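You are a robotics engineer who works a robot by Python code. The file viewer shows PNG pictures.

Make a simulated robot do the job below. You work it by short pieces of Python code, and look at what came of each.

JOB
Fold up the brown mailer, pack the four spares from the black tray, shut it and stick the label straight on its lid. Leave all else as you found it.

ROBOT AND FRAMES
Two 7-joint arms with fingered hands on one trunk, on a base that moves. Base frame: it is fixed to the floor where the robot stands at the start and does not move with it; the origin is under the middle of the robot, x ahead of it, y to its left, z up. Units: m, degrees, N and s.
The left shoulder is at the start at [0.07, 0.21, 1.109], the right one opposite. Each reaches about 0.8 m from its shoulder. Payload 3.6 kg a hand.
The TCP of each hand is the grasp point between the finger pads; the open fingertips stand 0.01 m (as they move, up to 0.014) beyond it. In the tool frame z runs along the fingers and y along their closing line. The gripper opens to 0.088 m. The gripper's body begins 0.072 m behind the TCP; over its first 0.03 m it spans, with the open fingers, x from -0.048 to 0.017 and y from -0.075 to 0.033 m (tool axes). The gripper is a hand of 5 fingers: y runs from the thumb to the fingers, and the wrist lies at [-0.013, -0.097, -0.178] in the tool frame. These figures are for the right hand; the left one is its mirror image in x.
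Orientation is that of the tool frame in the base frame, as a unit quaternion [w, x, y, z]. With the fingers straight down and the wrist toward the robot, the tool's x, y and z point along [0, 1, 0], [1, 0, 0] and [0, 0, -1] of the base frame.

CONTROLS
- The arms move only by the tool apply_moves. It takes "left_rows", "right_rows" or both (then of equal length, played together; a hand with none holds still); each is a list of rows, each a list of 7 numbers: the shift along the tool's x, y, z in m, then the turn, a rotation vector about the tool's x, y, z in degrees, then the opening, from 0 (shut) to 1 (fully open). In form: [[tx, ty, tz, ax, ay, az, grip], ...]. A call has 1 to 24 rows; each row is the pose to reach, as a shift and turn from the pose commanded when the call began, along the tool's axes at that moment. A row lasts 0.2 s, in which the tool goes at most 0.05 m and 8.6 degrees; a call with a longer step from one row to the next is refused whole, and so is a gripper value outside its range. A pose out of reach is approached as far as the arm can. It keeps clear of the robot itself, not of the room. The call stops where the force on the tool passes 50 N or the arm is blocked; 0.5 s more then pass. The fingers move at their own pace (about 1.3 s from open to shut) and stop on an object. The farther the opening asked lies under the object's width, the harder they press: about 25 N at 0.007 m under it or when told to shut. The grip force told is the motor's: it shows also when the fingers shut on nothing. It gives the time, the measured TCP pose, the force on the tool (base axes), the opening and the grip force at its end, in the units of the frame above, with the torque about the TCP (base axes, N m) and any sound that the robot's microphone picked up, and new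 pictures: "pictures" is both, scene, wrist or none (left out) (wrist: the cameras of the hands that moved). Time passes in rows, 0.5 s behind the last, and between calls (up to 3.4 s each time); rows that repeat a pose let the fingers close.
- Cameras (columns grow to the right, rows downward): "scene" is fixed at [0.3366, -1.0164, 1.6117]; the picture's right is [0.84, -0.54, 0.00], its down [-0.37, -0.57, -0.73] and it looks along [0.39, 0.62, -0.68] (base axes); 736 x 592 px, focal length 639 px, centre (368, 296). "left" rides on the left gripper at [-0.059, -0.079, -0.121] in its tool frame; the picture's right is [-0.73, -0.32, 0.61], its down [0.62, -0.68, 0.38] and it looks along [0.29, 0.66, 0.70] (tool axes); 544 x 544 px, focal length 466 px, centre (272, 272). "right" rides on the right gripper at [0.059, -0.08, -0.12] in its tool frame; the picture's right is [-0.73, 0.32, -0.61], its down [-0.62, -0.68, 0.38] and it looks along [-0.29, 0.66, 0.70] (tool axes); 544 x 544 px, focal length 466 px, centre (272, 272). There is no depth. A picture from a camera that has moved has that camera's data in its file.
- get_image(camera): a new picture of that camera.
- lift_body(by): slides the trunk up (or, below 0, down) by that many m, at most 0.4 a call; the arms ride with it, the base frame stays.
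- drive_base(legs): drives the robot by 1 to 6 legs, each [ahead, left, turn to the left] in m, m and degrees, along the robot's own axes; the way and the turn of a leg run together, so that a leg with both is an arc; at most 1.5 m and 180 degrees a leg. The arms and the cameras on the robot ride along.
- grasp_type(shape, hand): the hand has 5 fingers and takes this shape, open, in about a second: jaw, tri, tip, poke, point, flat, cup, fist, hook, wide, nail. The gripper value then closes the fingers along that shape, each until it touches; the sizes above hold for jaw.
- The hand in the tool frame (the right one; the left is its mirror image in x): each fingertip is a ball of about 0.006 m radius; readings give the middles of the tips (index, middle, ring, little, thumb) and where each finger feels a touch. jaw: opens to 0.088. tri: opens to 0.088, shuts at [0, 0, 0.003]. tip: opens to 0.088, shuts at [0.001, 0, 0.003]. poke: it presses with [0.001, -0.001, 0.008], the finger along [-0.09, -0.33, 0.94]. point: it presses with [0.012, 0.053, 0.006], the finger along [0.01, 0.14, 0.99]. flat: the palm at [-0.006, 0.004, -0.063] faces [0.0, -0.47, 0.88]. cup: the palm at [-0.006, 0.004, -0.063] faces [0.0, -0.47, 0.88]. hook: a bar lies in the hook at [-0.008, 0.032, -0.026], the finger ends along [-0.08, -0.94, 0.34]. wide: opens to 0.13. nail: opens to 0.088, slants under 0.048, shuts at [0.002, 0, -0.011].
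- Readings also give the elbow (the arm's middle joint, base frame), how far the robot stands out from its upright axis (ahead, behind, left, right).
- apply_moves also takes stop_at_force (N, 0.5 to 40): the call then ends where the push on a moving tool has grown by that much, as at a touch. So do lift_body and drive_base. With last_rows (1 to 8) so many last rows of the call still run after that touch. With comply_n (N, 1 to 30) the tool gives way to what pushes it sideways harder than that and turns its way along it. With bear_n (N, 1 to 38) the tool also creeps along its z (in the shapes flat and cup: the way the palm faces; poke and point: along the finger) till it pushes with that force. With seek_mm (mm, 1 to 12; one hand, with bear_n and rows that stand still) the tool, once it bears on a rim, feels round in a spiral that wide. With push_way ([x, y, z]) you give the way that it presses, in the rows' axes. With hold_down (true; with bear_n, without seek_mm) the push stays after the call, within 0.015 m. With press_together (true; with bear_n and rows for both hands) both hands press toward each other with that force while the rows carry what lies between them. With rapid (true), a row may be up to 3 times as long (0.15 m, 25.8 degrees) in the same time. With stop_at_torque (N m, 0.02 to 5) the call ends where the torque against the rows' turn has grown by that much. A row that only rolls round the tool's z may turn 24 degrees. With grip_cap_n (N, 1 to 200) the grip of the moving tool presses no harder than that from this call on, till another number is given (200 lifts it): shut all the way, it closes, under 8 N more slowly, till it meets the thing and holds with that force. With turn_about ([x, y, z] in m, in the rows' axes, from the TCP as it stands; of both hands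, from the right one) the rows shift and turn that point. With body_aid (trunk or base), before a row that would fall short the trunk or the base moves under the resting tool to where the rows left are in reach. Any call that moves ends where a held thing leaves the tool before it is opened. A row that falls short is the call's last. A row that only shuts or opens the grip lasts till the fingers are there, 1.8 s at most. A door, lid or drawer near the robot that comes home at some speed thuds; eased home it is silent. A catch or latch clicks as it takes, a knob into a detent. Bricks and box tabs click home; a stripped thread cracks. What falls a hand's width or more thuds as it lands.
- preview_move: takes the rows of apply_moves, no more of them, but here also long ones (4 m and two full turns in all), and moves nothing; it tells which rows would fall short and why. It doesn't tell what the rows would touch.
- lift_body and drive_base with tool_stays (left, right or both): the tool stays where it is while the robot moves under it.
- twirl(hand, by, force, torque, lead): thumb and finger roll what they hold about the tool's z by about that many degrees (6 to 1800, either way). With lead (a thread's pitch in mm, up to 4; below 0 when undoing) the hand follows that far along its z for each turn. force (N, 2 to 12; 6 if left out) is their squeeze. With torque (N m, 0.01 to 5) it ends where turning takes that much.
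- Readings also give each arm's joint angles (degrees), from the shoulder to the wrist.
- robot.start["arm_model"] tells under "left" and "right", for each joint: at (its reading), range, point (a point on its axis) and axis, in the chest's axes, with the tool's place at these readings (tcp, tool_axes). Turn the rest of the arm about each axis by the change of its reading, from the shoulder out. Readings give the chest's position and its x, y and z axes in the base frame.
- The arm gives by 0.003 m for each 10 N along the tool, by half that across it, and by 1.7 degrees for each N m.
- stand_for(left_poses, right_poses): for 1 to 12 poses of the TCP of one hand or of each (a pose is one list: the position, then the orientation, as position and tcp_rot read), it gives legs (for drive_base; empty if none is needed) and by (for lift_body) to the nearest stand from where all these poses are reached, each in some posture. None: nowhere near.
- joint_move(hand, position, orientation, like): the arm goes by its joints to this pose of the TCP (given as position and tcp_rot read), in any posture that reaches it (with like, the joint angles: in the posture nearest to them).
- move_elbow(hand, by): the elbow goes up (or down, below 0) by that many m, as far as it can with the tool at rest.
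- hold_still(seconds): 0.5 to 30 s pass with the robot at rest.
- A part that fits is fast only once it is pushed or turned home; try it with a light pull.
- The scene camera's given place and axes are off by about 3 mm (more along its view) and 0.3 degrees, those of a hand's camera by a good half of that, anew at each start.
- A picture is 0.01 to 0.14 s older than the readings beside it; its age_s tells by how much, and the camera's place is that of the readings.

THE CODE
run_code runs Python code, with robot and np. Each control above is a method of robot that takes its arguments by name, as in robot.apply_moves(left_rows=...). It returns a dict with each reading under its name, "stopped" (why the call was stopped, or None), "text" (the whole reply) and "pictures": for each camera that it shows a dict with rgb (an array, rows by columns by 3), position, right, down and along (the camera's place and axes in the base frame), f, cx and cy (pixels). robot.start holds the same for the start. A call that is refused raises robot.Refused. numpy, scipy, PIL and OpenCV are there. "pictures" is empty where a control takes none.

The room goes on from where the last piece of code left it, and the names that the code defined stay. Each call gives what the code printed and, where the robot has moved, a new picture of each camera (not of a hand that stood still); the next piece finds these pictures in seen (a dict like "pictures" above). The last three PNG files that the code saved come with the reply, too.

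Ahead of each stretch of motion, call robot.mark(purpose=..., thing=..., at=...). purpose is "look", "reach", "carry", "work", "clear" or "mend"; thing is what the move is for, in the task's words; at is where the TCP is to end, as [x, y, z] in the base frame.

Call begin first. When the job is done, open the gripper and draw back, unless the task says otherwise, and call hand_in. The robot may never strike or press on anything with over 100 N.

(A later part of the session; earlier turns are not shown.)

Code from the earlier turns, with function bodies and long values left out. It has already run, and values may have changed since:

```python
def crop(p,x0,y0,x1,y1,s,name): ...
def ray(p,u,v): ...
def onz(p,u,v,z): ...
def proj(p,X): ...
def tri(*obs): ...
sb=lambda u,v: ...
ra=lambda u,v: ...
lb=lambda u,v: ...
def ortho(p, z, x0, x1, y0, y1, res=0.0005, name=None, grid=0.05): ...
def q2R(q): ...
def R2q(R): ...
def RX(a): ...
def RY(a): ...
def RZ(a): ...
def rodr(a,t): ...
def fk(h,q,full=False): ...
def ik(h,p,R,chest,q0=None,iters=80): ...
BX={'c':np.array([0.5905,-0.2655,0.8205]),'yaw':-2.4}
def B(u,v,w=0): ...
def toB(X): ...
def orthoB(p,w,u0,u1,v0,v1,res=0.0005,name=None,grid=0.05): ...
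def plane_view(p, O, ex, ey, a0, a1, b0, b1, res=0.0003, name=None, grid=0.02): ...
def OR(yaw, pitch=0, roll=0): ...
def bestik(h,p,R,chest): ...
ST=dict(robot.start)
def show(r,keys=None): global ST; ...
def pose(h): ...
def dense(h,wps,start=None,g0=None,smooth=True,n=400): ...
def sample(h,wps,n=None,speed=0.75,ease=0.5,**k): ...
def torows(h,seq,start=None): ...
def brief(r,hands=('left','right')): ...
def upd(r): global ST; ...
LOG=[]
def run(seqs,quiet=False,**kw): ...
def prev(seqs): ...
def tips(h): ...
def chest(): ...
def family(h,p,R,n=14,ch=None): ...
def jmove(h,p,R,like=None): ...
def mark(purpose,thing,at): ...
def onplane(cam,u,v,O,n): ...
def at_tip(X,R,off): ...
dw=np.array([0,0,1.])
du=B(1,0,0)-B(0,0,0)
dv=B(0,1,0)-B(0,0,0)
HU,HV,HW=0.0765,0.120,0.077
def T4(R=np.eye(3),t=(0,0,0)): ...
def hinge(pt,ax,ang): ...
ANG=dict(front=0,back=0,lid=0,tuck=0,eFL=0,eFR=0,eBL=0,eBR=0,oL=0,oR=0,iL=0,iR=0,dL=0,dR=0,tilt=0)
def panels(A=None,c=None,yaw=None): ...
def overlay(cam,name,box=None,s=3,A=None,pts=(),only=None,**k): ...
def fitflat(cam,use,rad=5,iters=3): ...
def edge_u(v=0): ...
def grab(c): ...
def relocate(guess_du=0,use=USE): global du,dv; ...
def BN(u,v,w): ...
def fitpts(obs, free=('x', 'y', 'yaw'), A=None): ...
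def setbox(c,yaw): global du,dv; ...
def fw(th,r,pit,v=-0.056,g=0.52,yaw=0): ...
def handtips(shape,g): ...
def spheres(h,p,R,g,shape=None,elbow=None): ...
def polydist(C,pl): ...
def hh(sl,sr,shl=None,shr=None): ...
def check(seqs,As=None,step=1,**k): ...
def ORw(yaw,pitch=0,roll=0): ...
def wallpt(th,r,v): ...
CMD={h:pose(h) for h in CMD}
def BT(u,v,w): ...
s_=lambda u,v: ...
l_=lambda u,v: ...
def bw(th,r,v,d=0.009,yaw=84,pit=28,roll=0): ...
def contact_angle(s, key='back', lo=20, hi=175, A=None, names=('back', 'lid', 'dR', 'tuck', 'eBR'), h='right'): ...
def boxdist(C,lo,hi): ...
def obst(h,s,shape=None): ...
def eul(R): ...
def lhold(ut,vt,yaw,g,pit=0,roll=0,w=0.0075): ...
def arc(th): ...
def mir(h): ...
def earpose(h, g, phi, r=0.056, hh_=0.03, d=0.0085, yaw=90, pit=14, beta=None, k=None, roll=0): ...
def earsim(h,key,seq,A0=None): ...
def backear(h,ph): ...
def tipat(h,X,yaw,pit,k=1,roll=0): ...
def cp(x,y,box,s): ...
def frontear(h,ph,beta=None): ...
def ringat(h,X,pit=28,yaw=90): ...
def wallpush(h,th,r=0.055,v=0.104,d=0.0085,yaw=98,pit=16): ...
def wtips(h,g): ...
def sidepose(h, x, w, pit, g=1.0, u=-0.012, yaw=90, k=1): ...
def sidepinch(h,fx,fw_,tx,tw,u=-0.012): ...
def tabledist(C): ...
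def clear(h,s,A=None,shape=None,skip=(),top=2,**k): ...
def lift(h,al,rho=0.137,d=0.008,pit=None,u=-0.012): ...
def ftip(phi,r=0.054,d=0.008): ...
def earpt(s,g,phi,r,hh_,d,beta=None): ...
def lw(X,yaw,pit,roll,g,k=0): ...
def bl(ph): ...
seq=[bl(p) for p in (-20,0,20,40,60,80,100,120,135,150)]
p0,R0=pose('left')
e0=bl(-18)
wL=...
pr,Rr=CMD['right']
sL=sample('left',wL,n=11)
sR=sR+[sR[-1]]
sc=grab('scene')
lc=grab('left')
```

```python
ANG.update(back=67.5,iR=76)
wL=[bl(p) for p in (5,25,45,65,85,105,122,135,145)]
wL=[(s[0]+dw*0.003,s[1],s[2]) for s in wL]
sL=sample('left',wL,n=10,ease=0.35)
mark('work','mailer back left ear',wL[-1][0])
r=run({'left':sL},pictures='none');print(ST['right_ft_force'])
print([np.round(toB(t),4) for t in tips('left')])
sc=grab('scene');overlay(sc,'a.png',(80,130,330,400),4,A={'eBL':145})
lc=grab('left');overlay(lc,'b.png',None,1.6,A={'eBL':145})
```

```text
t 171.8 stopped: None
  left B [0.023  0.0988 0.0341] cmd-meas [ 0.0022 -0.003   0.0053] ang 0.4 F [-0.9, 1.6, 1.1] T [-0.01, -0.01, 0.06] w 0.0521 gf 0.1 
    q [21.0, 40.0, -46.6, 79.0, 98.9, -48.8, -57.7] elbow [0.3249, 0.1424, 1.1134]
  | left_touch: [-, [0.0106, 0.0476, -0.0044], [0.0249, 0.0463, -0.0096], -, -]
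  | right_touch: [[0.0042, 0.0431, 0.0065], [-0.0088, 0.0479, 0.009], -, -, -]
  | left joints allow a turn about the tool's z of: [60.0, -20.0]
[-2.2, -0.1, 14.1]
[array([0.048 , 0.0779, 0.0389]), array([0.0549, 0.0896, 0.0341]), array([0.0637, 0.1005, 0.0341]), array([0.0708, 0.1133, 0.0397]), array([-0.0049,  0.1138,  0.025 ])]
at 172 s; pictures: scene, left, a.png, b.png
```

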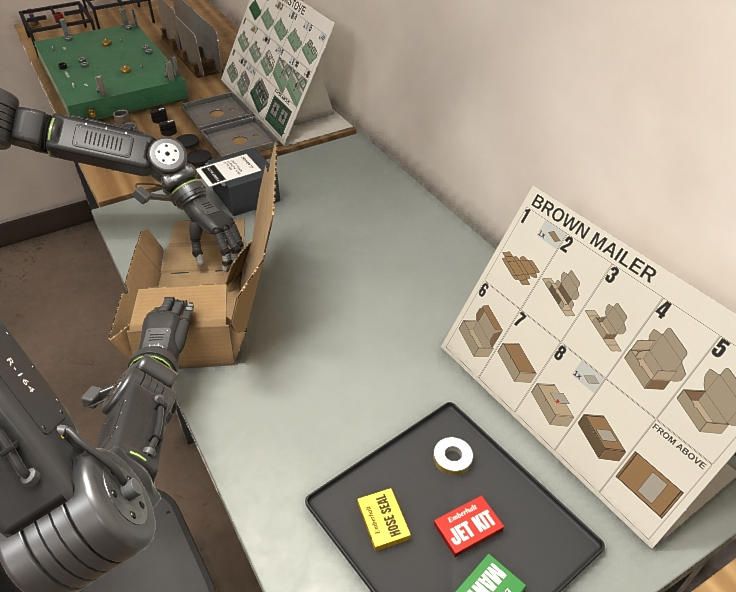

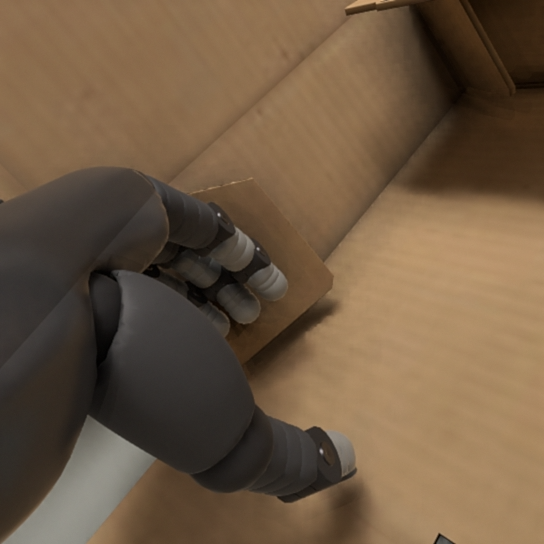

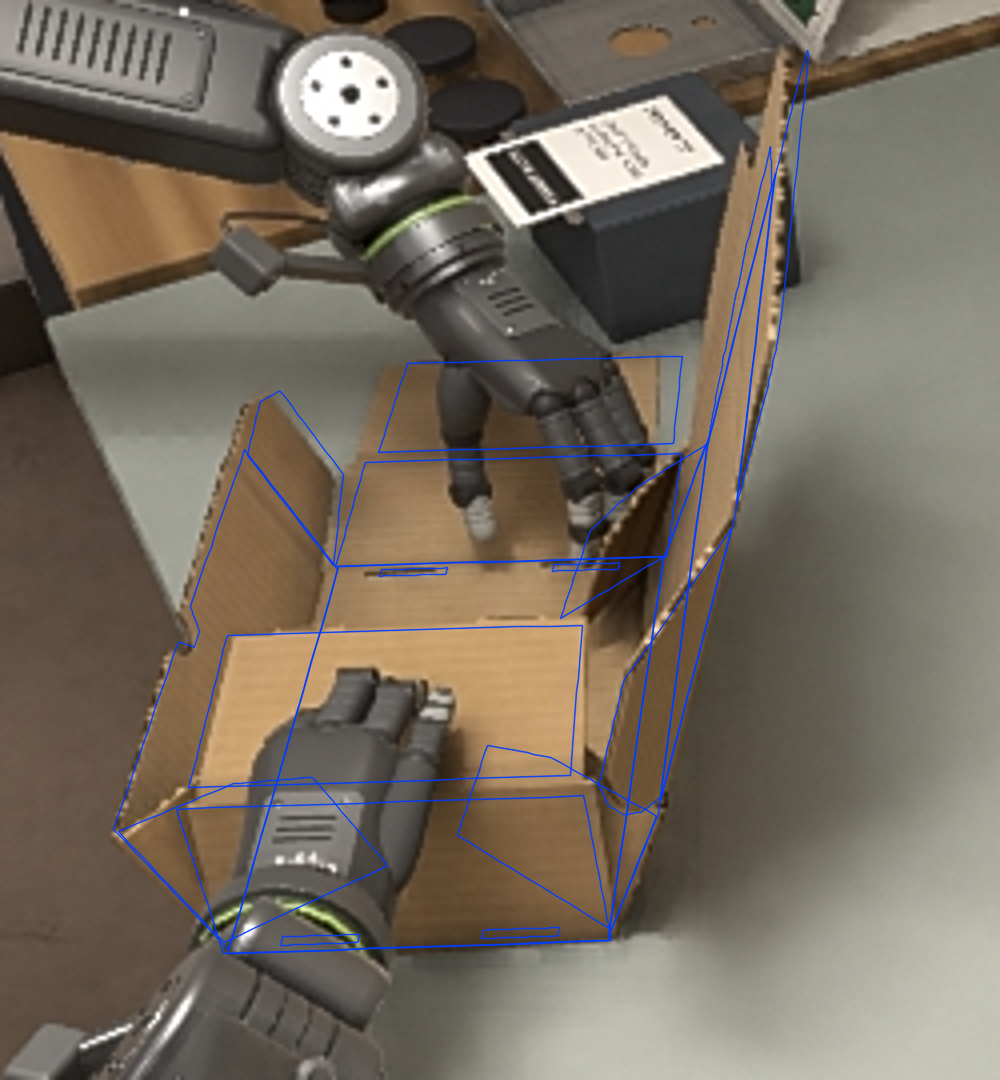

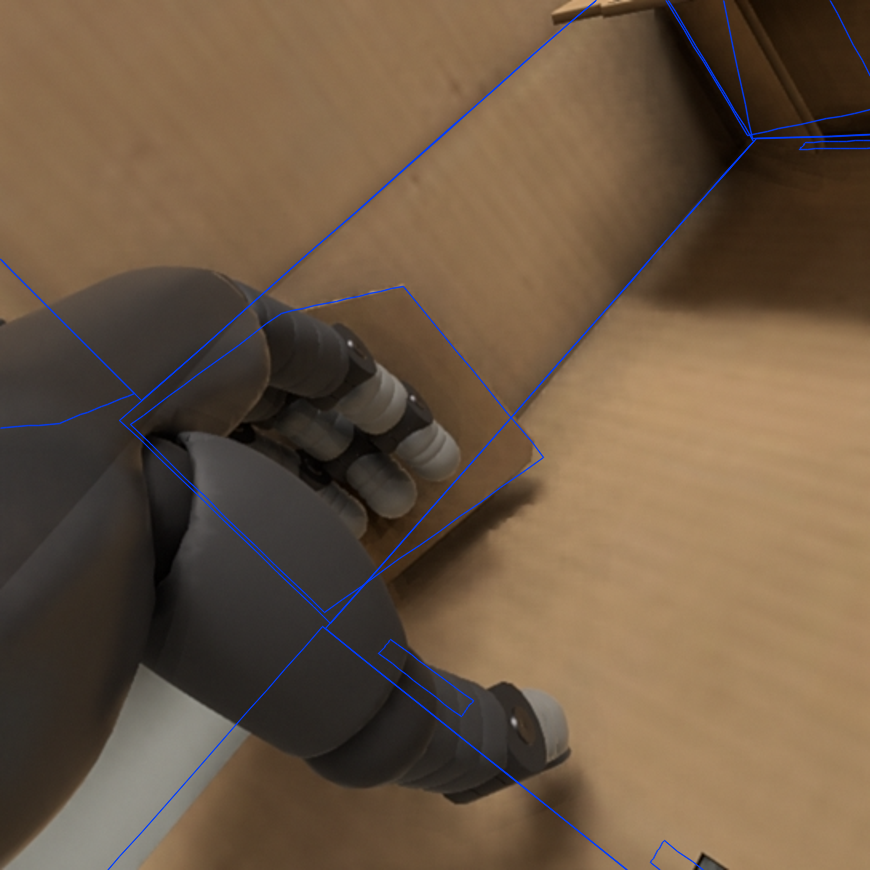

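```python
crop(sc,130,205,260,300,8,'a.png');crop(sc,100,300,270,380,6,'b.png');crop(lc,330,0,544,130,5,'c.png')
```

```text
at 172 s; pictures: a.png, b.png, c.png
```

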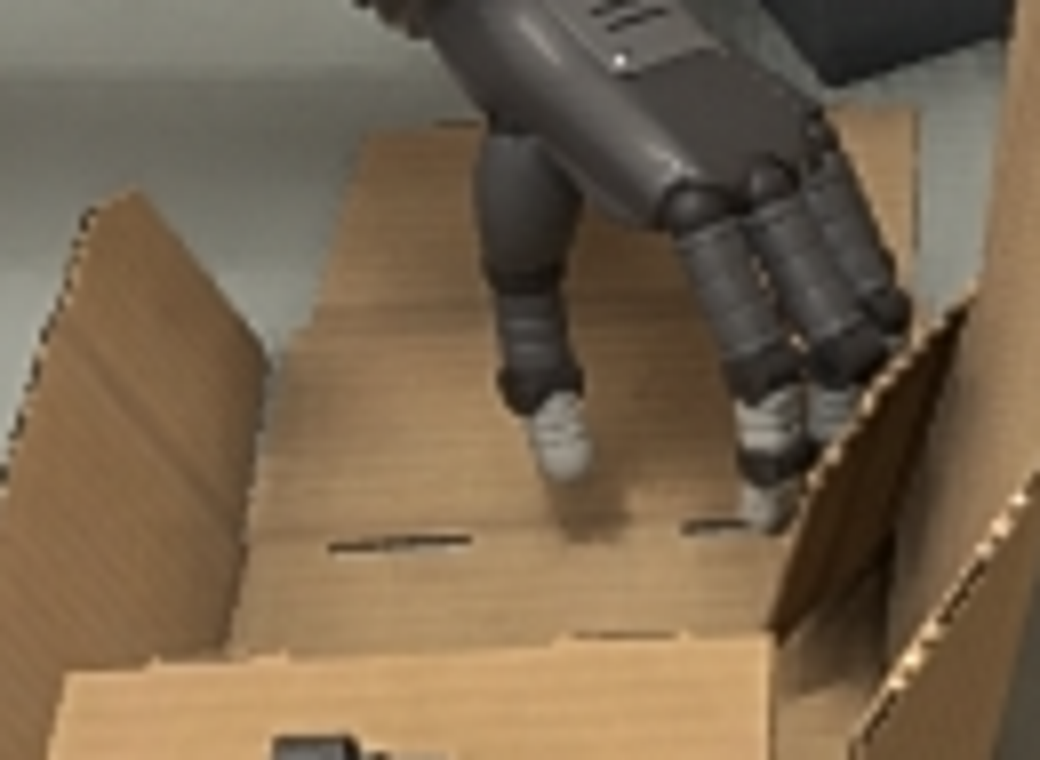

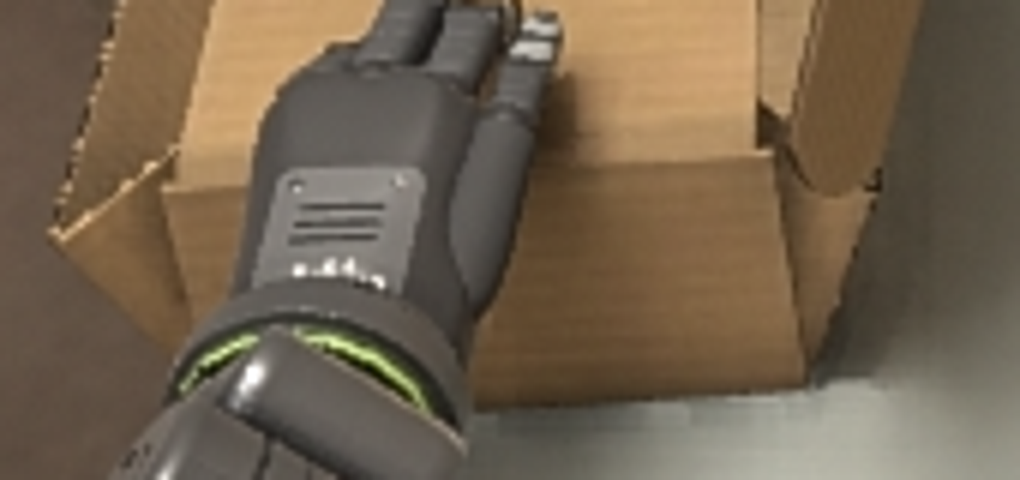

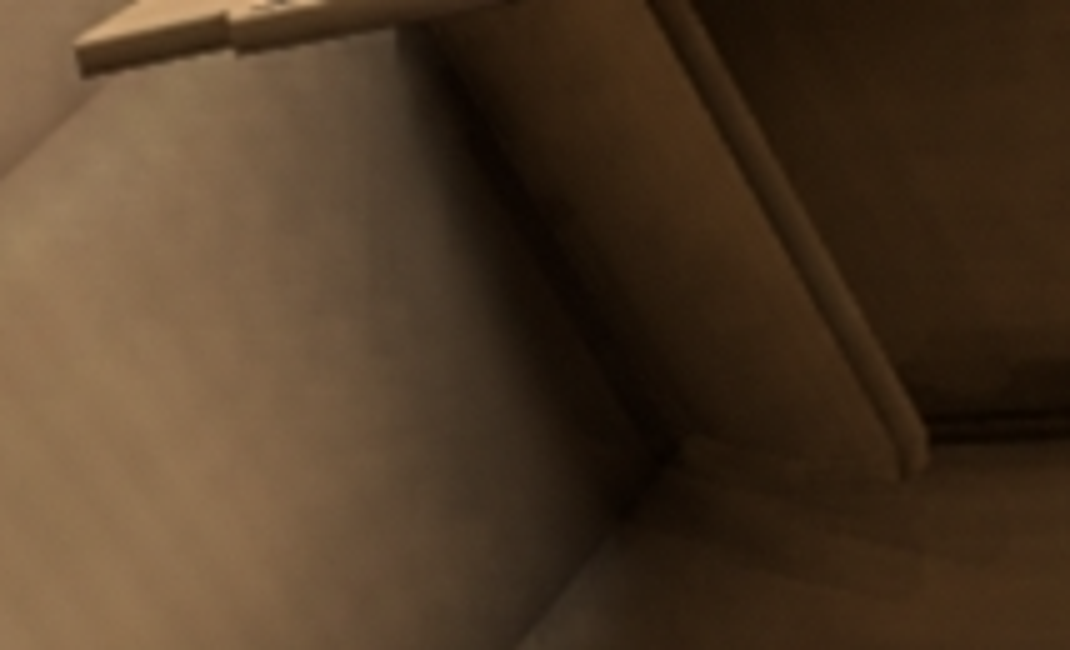

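```python
a_=(130,205);b_=(100,300)
obs=[(sc,'iL',1,*cp(367,134,a_,8)),(sc,'iL',2,*cp(917,108,a_,8)),(sc,'slotL-1',1,*cp(328,551,a_,8)),(sc,'slotL-1',0,*cp(472,543,a_,8)),(sc,'slotL1',0,*cp(682,532,a_,8)),(sc,'oR',3,*cp(808,386,b_,6)),
(sc,'front',1,*cp(56,235,b_,6)),(sc,'back',1,*cp(874,190,b_,6)),(sc,'oR',1,*cp(165,190,b_,6)),(sc,'oR',2,*cp(772,153,b_,6)),(sc,'iR',1,*cp(66,676,a_,8)),(sc,'iR',2,*cp(772,634,a_,8)),
(lc,'eBR',1,512.4,94),(lc,'base',1,464,90),(lc,'iR',2,346,12),(lc,'eBL',2,252,178)]
A,c,yaw=fitpts(obs,('x','y','yaw','front','back','oR','iR','eBR','eBL'),{'eBL':150,'eBR':120})
print(toB(c),yaw-BX['yaw'])
overlay(sc,'a.png',(80,130,330,400),4,A=A,c=c,yaw=yaw);overlay(lc,'b.png',None,1.6,A=A,c=c,yaw=yaw)
```

```text
{'x': np.float64(0.5113), 'y': np.float64(-0.1784), 'yaw': np.float64(-27.8025), 'front': np.float64(69.3822), 'back': np.float64(67.0011), 'oR': np.float64(97.8672), 'iR': np.float64(77.0068), 'eBR': np.float64(129.7929), 'eBL': np.float64(154.5946)} res [-0.2  0.2  0.2  0.1  0.6  1.1 -0.7  1.2 -0.1  1.2  0.5 -0.6  0.1  0.2  1.6  0.  -1.  -0.2 -0.2 -0.1  0.1  1.3  0.2  1.6  0.6  0.8  1.2 -0.8 -1.1 -0.2 -0.5
  0.9]
[-0.0013 -0.0003  0.    ] 2.2171497344326987
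at 172 s; pictures: a.png, b.png
```

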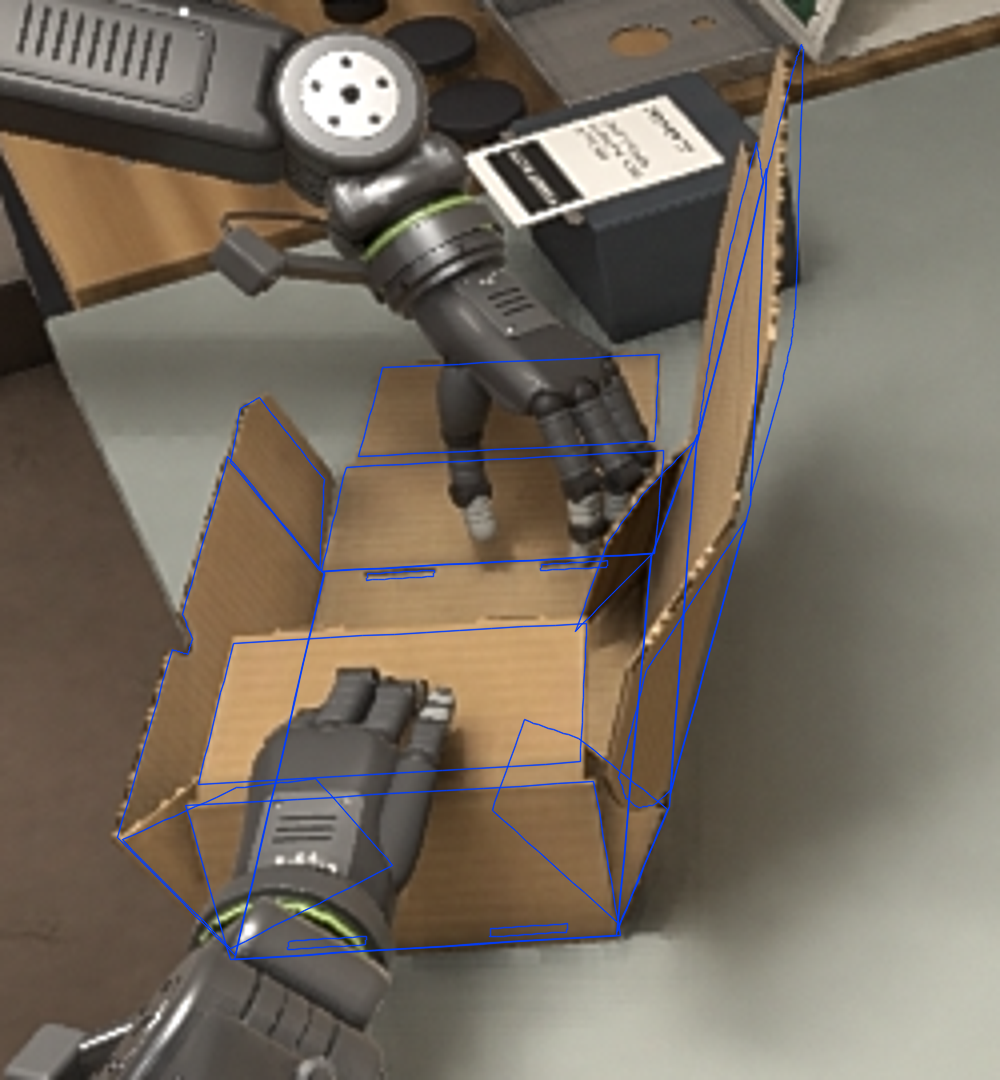

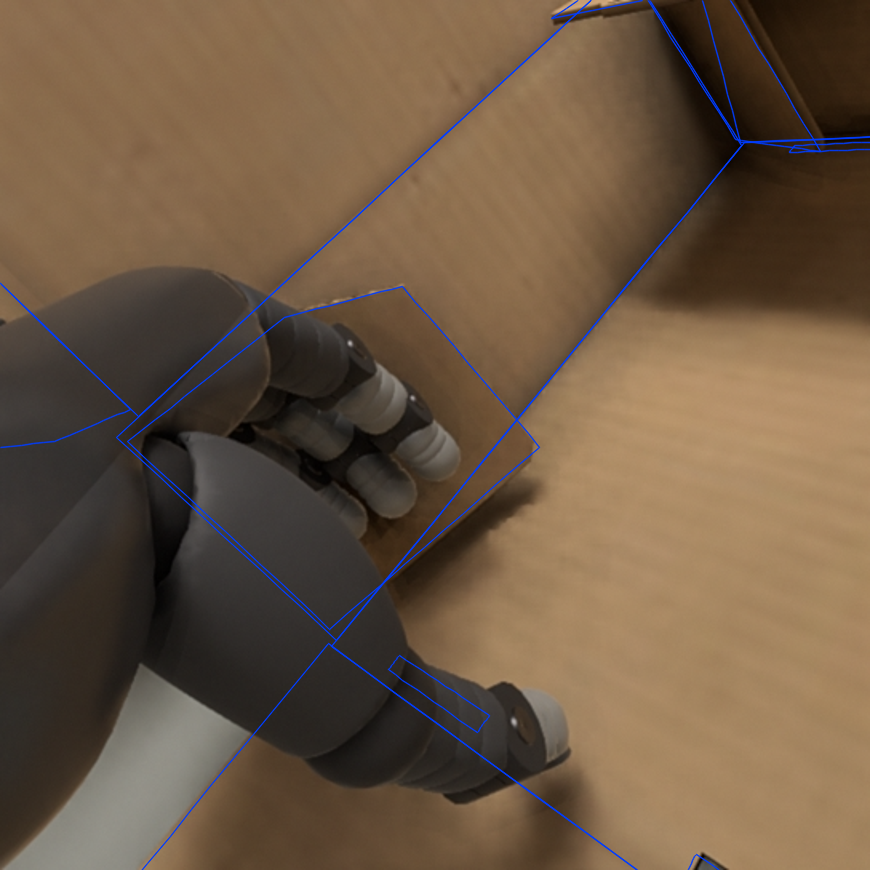

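```python
setbox(c,yaw);ANG.update({k:float(A[k]) for k in ('front','back','oR','iR','eBR')});ANG.update(eBL=80,eFR=118,lid=7)
def span(tu_,tw,fu,fw_,vg,vt=None,g=None,roll=0):
    # left hand: thumb centre (tu_,tw), groove between middle and ring at (fu,vg,fw_)
    vt=vg-0.016 if vt is None else vt
    d=np.linalg.norm([fu-tu_,fw_-tw,vg-0.016-vt]);g=float(np.clip((d-0.012)/0.13,0,1)) if g is None else g
    R=OR(np.degrees(np.arctan2(vg-0.016-vt,fu-tu_)),np.degrees(np.arctan2(fw_-tw,np.hypot(fu-tu_,vg-0.016-vt))),roll)
    t=wtips('left',g);return (at_tip(B(fu,vg,fw_),R,(t[1]+t[2])/2),R,g)
PRE=span(-0.116,0.060,0.019,0.100,0.128,0.106)
wL=[(lambda s:(s[0]+dw*0.003,s[1],s[2]))(bl(p)) for p in (122,97)]+[lw((0.018,0.142,0.075),-20,4,-10,0.55),span(-0.10,0.098,0.012,0.108,0.14,0.13),span(-0.12,0.085,0.015,0.106,0.13,0.11),PRE]
sL=sample('left',wL,n=11)
check({'left':sL},top=3);prev({'left':sL});print([round(s[2],2) for s in sL],eul(PRE[1]))
```

```text
0 ('l', [(-9, 'eBL', 'f2'), (24, 'back', 'f3'), (31, 'base', 'th')]) hh (161, 'f0', 'f2')
1 ('l', [(-7, 'eBL', 'f1'), (33, 'back', 'f2'), (38, 'oL', 'f2')]) hh (180, 'f0', 'f2')
2 ('l', [(-7, 'eBL', 'f0'), (44, 'oL', 'f2'), (47, 'table', 'f2')]) hh (197, 'f0', 'f1')
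3 ('l', [(3, 'eBL', 'f0'), (52, 'eFL', 'th'), (55, 'oL', 'th')]) hh (206, 'f0', 'f1')
4 ('l', [(9, 'eBL', 'f0'), (37, 'eFL', 'th'), (59, 'front', 'th')]) hh (205, 'f0', 'f1')
5 ('l', [(13, 'eBL', 'f0'), (27, 'eFL', 'th'), (44, 'front', 'th')]) hh (198, 'f0', 'f1')
6 ('l', [(20, 'eBL', 'f1'), (23, 'eFL', 'th'), (29, 'front', 'th')]) hh (191, 'f0', 'f1')
7 ('l', [(20, 'front', 'th'), (21, 'eFL', 'th'), (25, 'eBL', 'f1')]) hh (183, 'f0', 'f1')
8 ('l', [(13, 'front', 'th'), (16, 'eFL', 'th'), (21, 'eBL', 'f1')]) hh (173, 'f0', 'f1')
9 ('l', [(5, 'front', 'th'), (11, 'eFL', 'th'), (18, 'eBL', 'f1')]) hh (170, 'f0', 'f1')
10 ('l', [(0, 'front', 'th'), (6, 'eFL', 'th'), (15, 'eBL', 'f1')]) hh (169, 'f0', 'f0')
every row is in reach
left fingertips at the last pose, as now bent (base frame): [[0.548, -0.077, 0.891], [0.554, -0.064, 0.891], [0.56, -0.052, 0.894], [0.563, -0.04, 0.905], [0.493, -0.046, 0.872]]
[0.4, 0.4, 0.43, 0.5, 0.57, 0.64, 0.71, 0.79, 0.96, 0.98, 0.99] [ 2.5 16.5 -0. ]
at 175 s; pictures: scene
```

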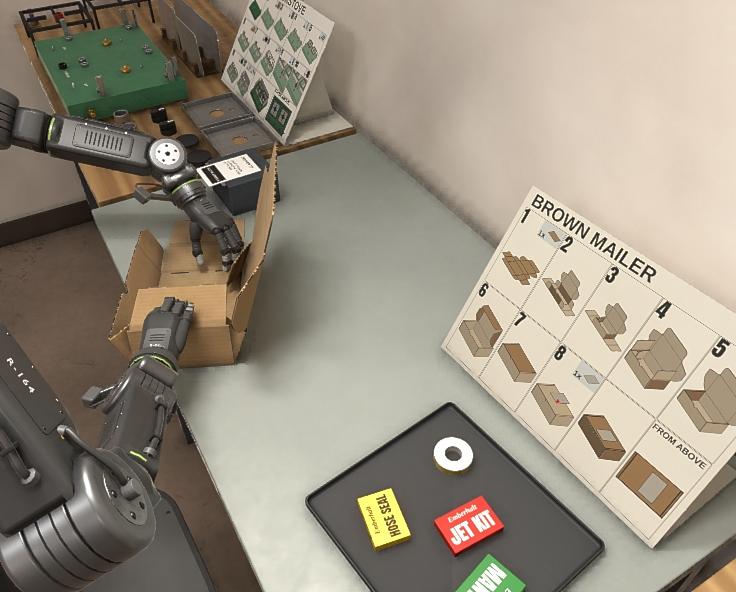

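```python
wL=wL[:2]+[lw((0.018,0.142,0.08),-20,4,-10,0.68),span(-0.118,0.102,0.018,0.112,0.14,0.13,g=0.98),span(-0.122,0.088,0.015,0.108,0.13,0.11,g=0.99),PRE]
sL=sample('left',wL,n=12)
print([clear('left',s,skip=('eBL',),top=1)[0] for s in sL],[round(s[2],2) for s in sL])
mark('reach','mailer front wall and back left ear',PRE[0])
r=run({'left':sL},pictures='none');print(ST['right_ft_force'])
print([np.round(toB(t),4) for t in tips('left')])
sc=grab('scene');overlay(sc,'a.png',(80,130,330,400),4)
lc=grab('left');overlay(lc,'b.png',None,1.6)
```

```text
[(22, 'back', 'f3'), (32, 'back', 'f2'), (42, 'oL', 'f2'), (51, 'eFL', 'th'), (29, 'eFL', 'th'), (18, 'eFL', 'th'), (19, 'eFL', 'th'), (26, 'eFL', 'th'), (25, 'front', 'th'), (15, 'front', 'th'), (6, 'front', 'th'), (0, 'front', 'th')] [0.4, 0.4, 0.44, 0.55, 0.67, 0.76, 0.85, 0.93, 0.98, 0.99, 0.99, 0.99]
t 177.6 stopped: None
  left B [-0.0496  0.1084  0.069 ] cmd-meas [ 0.0048 -0.0016  0.0003] ang 0.9 F [-4.7, 2.6, 13.9] T [0.32, 0.71, -0.04] w 0.1286 gf 0.2 
    q [-18.8, 48.0, -26.8, 118.1, 4.7, -26.9, 31.3] elbow [0.1736, 0.1765, 1.13]
  | left_touch: [-, -, -, -, [0.0013, -0.0541, -0.0186]]
  | right_touch: [[0.0052, 0.045, 0.006], [-0.0091, 0.0474, 0.0084], -, -, -]
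  | left joints allow a turn about the tool's z of: [30.0, -70.0]
[1.8, 0.6, 10.8]
[array([0.015 , 0.1062, 0.0994]), array([0.0145, 0.1195, 0.0975]), array([0.0126, 0.1339, 0.1008]), array([0.0024, 0.1488, 0.1154]), array([-0.1208,  0.1067,  0.0616])]
at 178 s; pictures: scene, left, a.png, b.png
```

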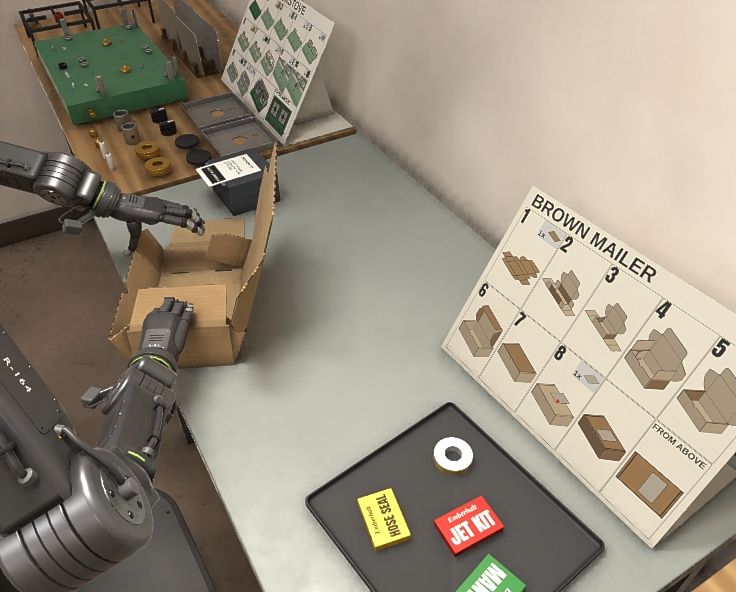

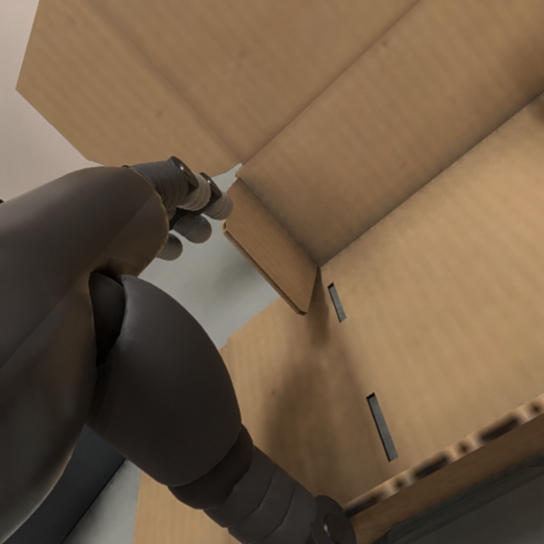

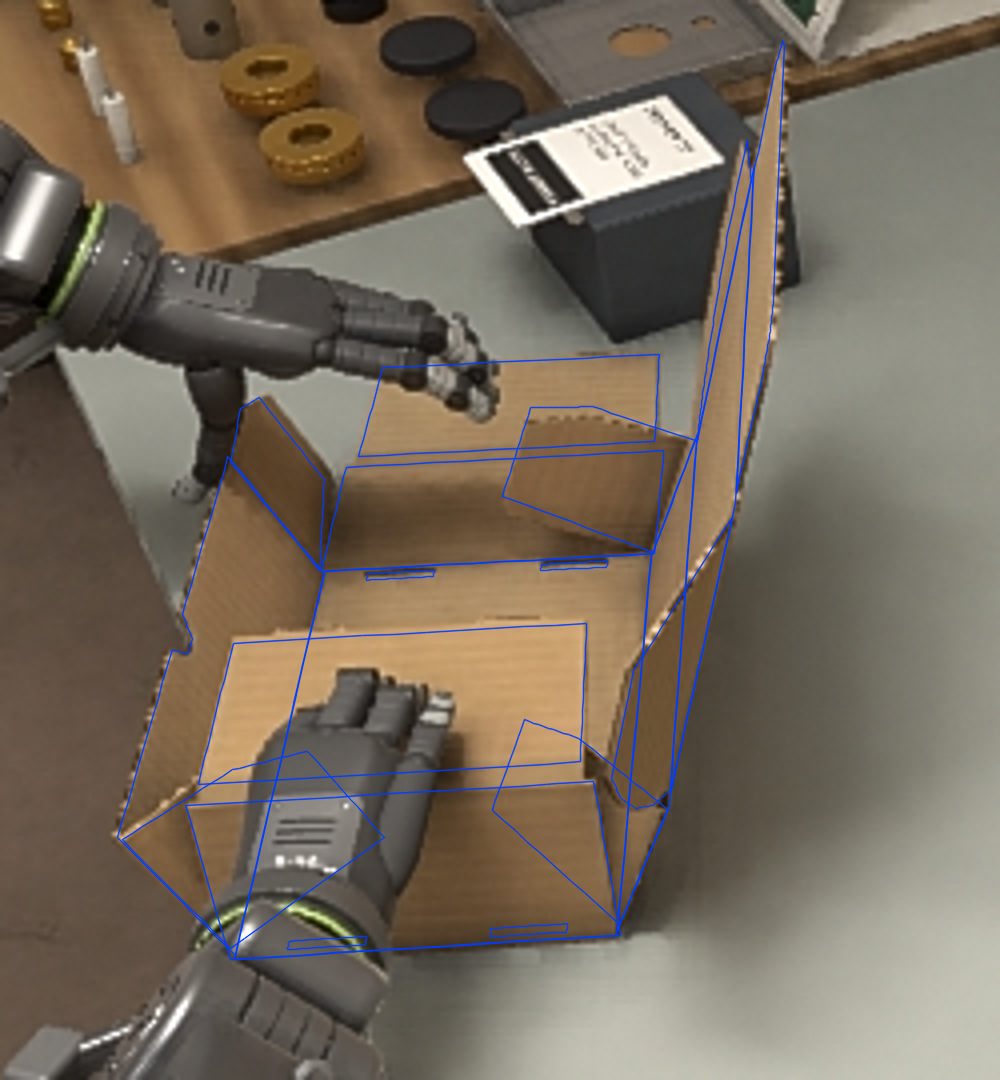

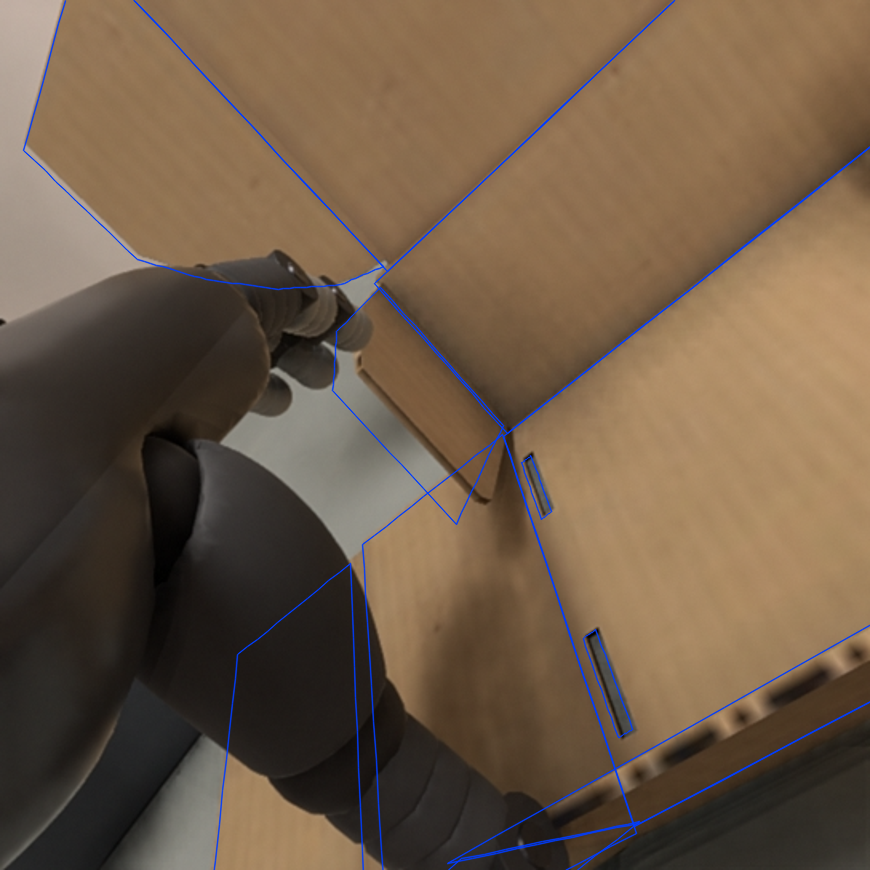

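```python
ANG.update(eBL=89)
p,R=pose('left');CP=np.array([0.0013,-0.0541,-0.0186]);print('contact',toB(p+R@CP))
pc,Rc=CMD['left']
def down(h): return [float(x) for x in CMD[h][1].T@np.array([0,0,-1.])]
sL=sample('left',[(pc+du*0.0075+dw*0.0035+dv*0.001,Rc,0.99),(pc+du*0.014+dw*0.006+dv*0.002,Rc,0.99)],n=4)
mark('work','mailer front wall',sL[-1][0])
r=run({'left':sL+[sL[-1]]},bear_n=9,push_way=down('left'),hold_down=True,pictures='none');print(ST['right_ft_force'])
p,R=pose('left');print('contact',toB(p+R@CP))
print([np.round(toB(t),4) for t in tips('left')])
sc=grab('scene');overlay(sc,'a.png',(80,130,330,400),4,A={'front':81})
lc=grab('left');overlay(lc,'b.png',None,1.6,A={'front':81})
```

```text
contact [-0.1067  0.1074  0.0723]
t 179.8 stopped: None
  left B [-0.0344  0.1109  0.0705] cmd-meas [ 0.0007 -0.0005 -0.0022] ang 0.7 F [-3.0, 2.7, 7.2] T [0.18, 0.35, -0.1] w 0.1286 gf 0.2 
    q [-15.3, 47.5, -28.5, 116.8, 6.3, -27.7, 30.5] elbow [0.1861, 0.1738, 1.1221]
  | left_still pressing with: 9
  | left_touch: [-, -, -, -, [0.0005, -0.0544, -0.0172]]
  | right_touch: [[0.0048, 0.0441, 0.0061], [-0.01, 0.0461, 0.0077], -, -, -]
  | left joints allow a turn about the tool's z of: [30.0, -70.0]
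[0.9, -2.4, 11.0]
contact [-0.0915  0.1099  0.0736]
[array([0.0301, 0.1087, 0.1011]), array([0.0296, 0.122 , 0.0992]), array([0.0277, 0.1364, 0.1025]), array([0.0174, 0.1514, 0.117 ]), array([-0.1061,  0.108 ,  0.0635])]
at 180 s; pictures: scene, left, a.png, b.png
```

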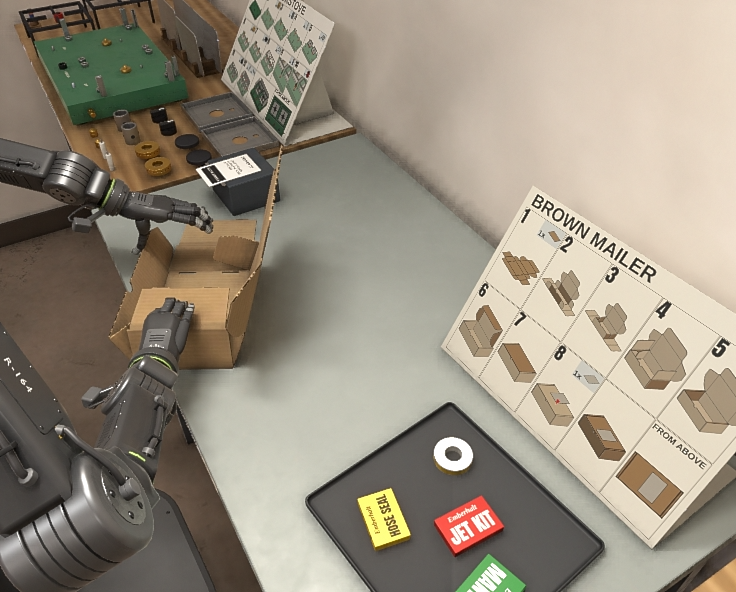

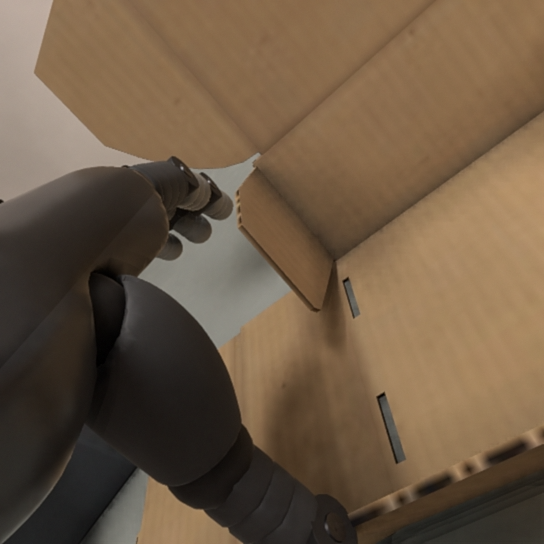

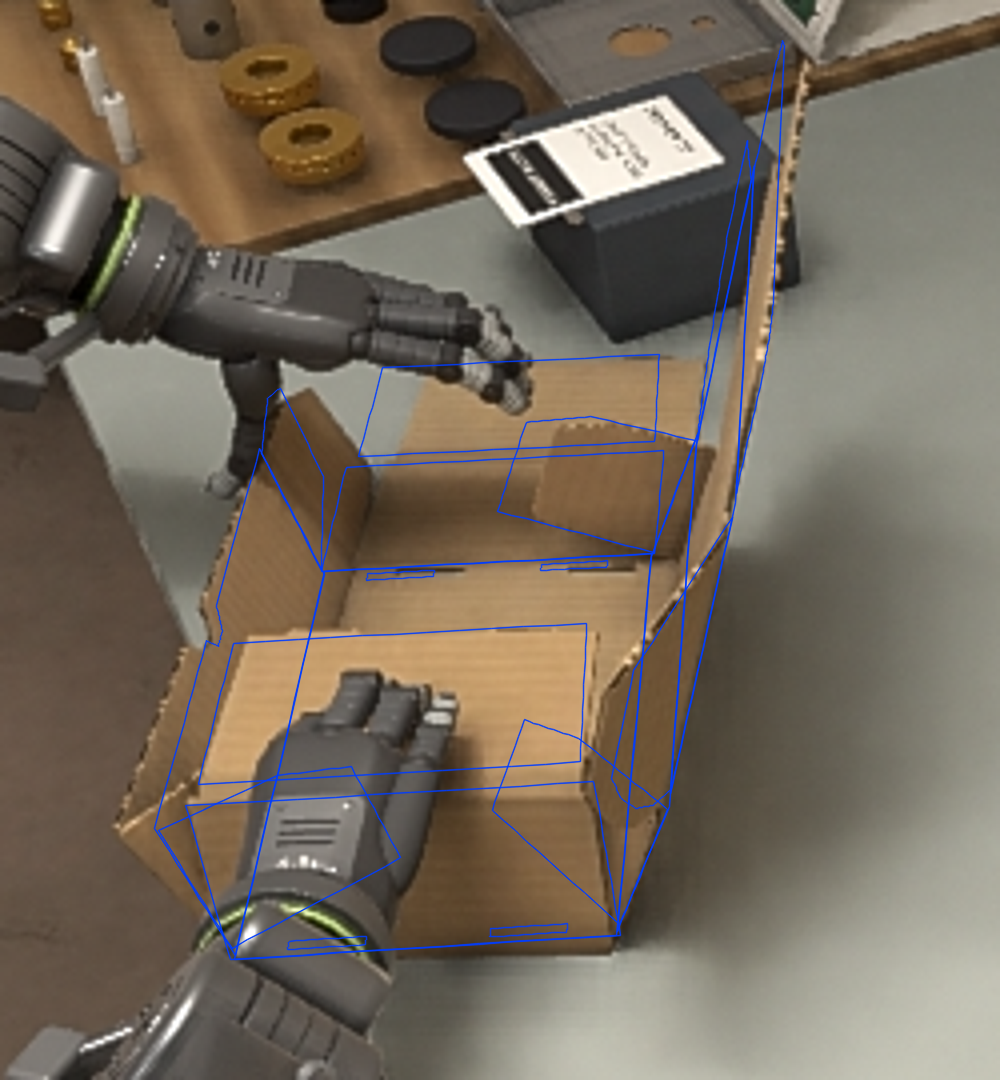

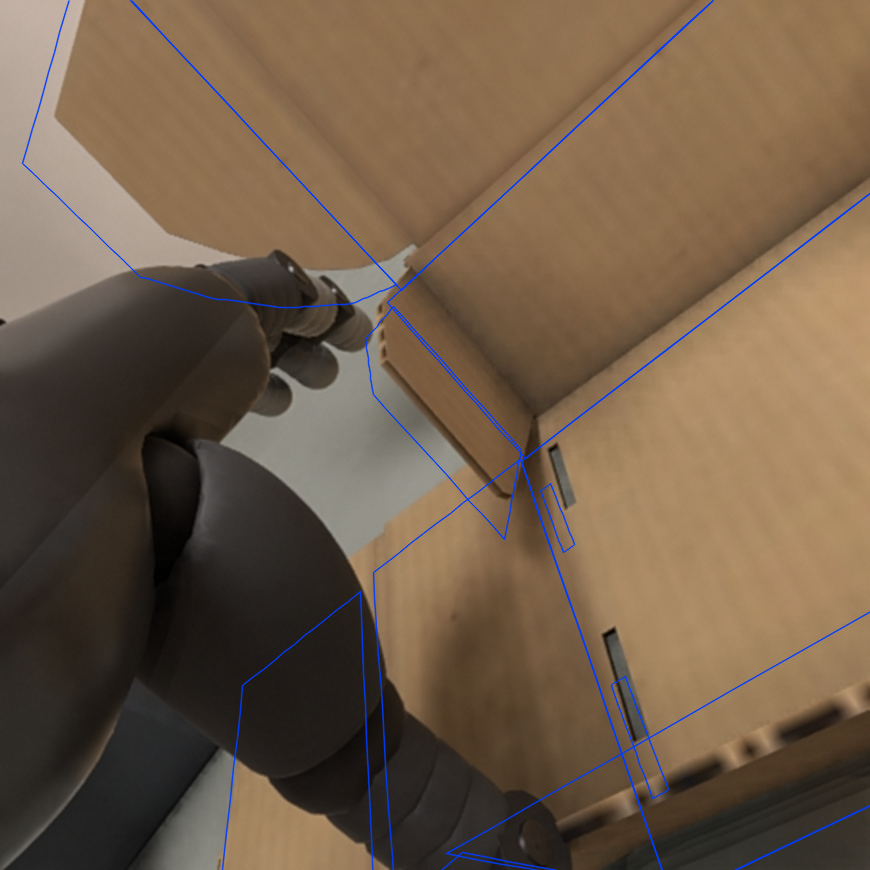

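```python
crop(sc,130,205,260,300,8,'a.png');crop(sc,100,300,270,380,6,'b.png');crop(lc,200,130,460,480,3,'c.png')
```

```text
at 180 s; pictures: a.png, b.png, c.png
```

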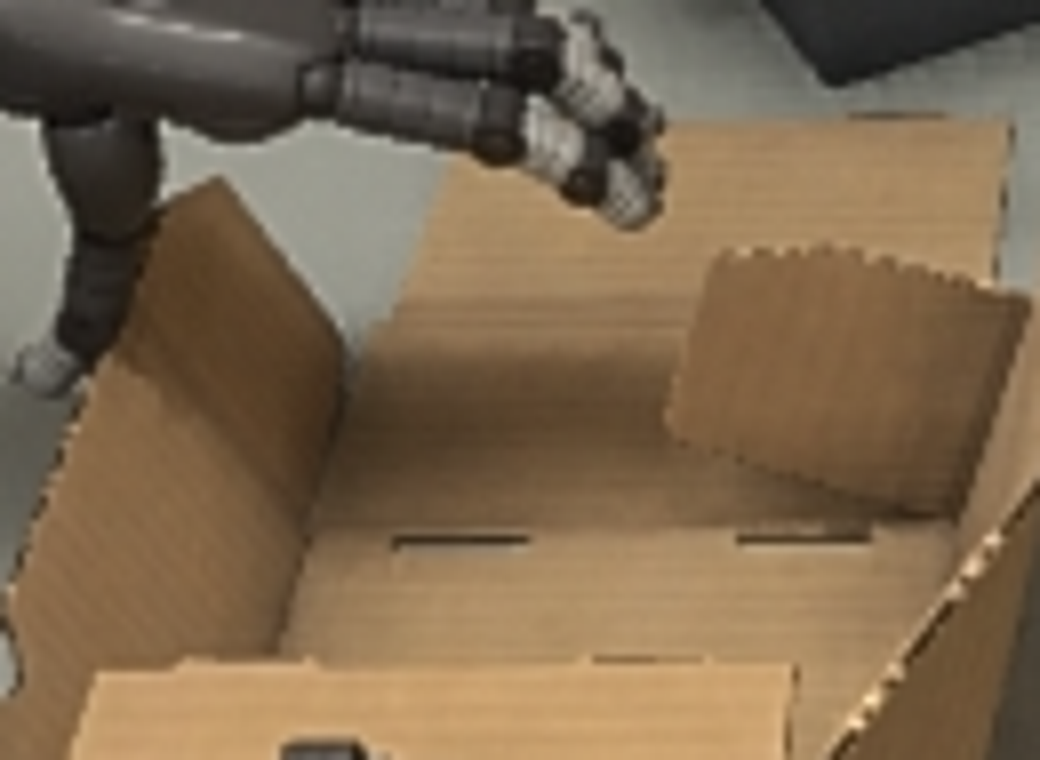

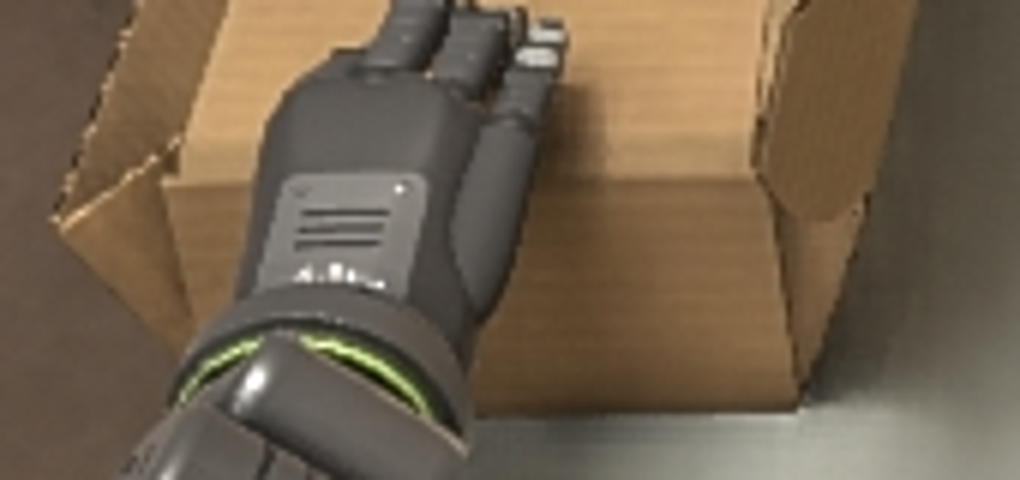

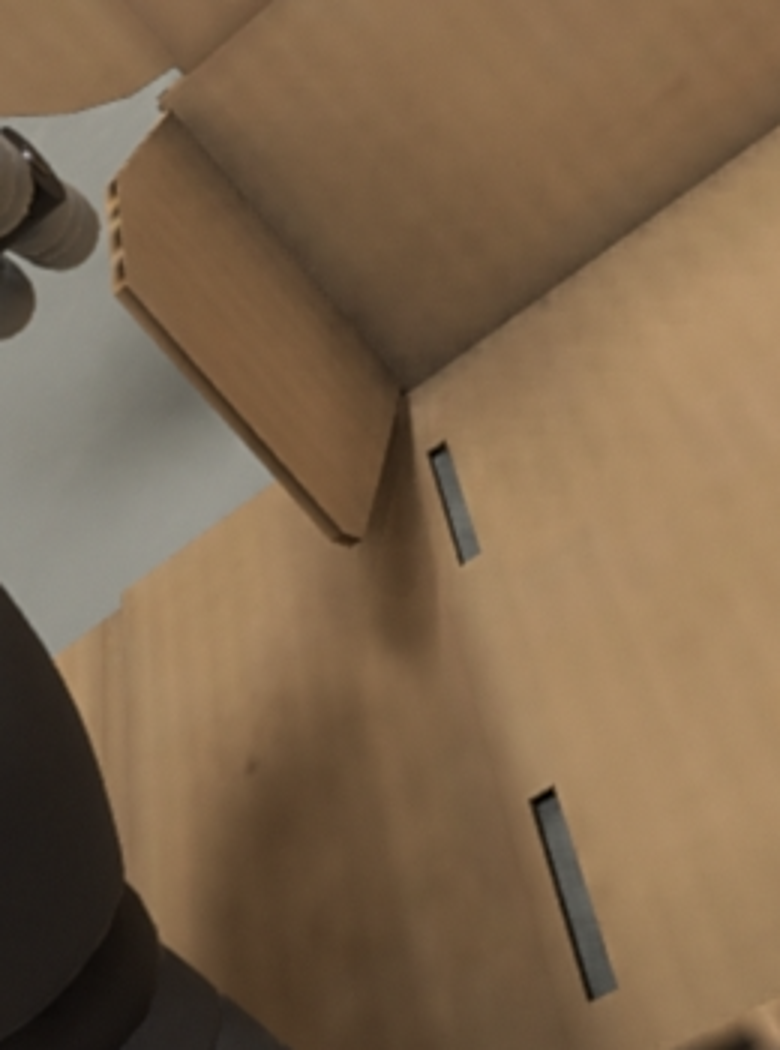

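```python
c_=(200,130)
obs=[(sc,'iL',2,*cp(1010,120,a_,8)),(sc,'slotL-1',1,*cp(392,546,a_,8)),(sc,'slotL-1',0,*cp(530,544,a_,8)),(sc,'slotL1',0,*cp(737,543,a_,8)),(sc,'slotL1',1,*cp(874,541,a_,8)),(sc,'oR',3,*cp(798,408,b_,6)),
(sc,'front',1,*cp(58,225,b_,6)),(sc,'back',1,*cp(866,200,b_,6)),(sc,'oR',1,*cp(165,183,b_,6)),(sc,'oR',2,*cp(760,178,b_,6)),(sc,'iR',1,*cp(98,673,a_,8)),(sc,'iR',2,*cp(797,664,a_,8)),
(lc,'slotL1',1,*cp(445,441,c_,3)),(lc,'slotL1',2,*cp(428,452,c_,3)),(lc,'slotL1',0,*cp(481,553,c_,3)),(lc,'slotL1',3,*cp(461,566,c_,3)),(lc,'slotL-1',0,*cp(555,786,c_,3)),(lc,'slotL-1',3,*cp(530,797,c_,3)),(lc,'slotL-1',1,*cp(618,990,c_,3)),(lc,'slotL-1',2,*cp(590,1002,c_,3)),(lc,'eBL',2,*cp(120,290,c_,3)),(lc,'eBL',3,*cp(113,185,c_,3)),(lc,'back',2,*cp(163,98,c_,3))]
A,c,yaw=fitpts(obs,('x','y','yaw','front','back','oR','iR','eBL'))
print(toB(c),yaw-BX['yaw']);setbox(c,yaw);ANG.update({k:float(A[k]) for k in ('front','back','oR','iR','eBL')})
for a,b in (((716,256),(120,290)),((822,246),(113,185))):
    X,e=tri((sc,*cp(*a,a_,8)),(lc,*cp(*b,c_,3)));print(np.round(toB(X),4),e,'| on model plane',np.round(toB(onplane(lc,*cp(*b,c_,3),B(0,0.117,0),dv)),4))
print(np.round([toB(x) for x in panels()['eBL']],4));print([np.round(toB(t),4) for t in tips('left')]);print([np.round(toB(t),4) for t in tips('right')],eul(CMD['right'][1]),eul(CMD['left'][1]))
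```

```text
{'x': np.float64(0.5152), 'y': np.float64(-0.1852), 'yaw': np.float64(-31.8662), 'front': np.float64(70.5266), 'back': np.float64(68.2018), 'oR': np.float64(99.3928), 'iR': np.float64(74.8416), 'eBL': np.float64(87.1386)} res [ 1.   0.8  0.5  1.5 -0.3  1.6  0.5  1.5 -0.2  1.6  0.4  0.3  0.   0.1  0.2  3.5 -1.1 -0.6  0.7 -0.7 -0.7  0.  -0.5  0.4  1.4  1.3  0.9  1.9  0.7  0.7  0.6
  0.8  0.1  0.5  0.1  1.5 -0.9 -2.7 -1.1 -2.  -0.1  0.2  0.1 -0.4 -0.1  3.2]
[ 0.0065 -0.0042  0.    ] -4.063662343589435
[0.0306 0.1211 0.0814] [0.0001, 0.0001] | on model plane [0.0215 0.117  0.0855]
[0.0555 0.1187 0.0856] [0.0004, 0.0004] | on model plane [0.0517 0.117  0.0867]
[[0.0778 0.117  0.0032]
 [0.0092 0.1207 0.0307]
 [0.0296 0.1207 0.0818]
 [0.0585 0.1194 0.0842]
 [0.1042 0.117  0.0692]]
[array([0.0155, 0.1143, 0.1011]), array([0.0141, 0.1275, 0.0992]), array([0.0111, 0.1418, 0.1025]), array([-0.0002,  0.1559,  0.117 ]), array([-0.1202,  0.1039,  0.0635])]
[array([-0.0191, -0.0739,  0.0878]), array([-0.006 , -0.0712,  0.0889]), array([ 0.0088, -0.0727,  0.0924]), array([ 0.0226, -0.0826,  0.103 ]), array([-0.0117, -0.1482,  0.0301])] [91.8 37.   0. ] [ 6.6 16.5 -0. ]
at 180 s; pictures: none, as the robot has not moved
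```

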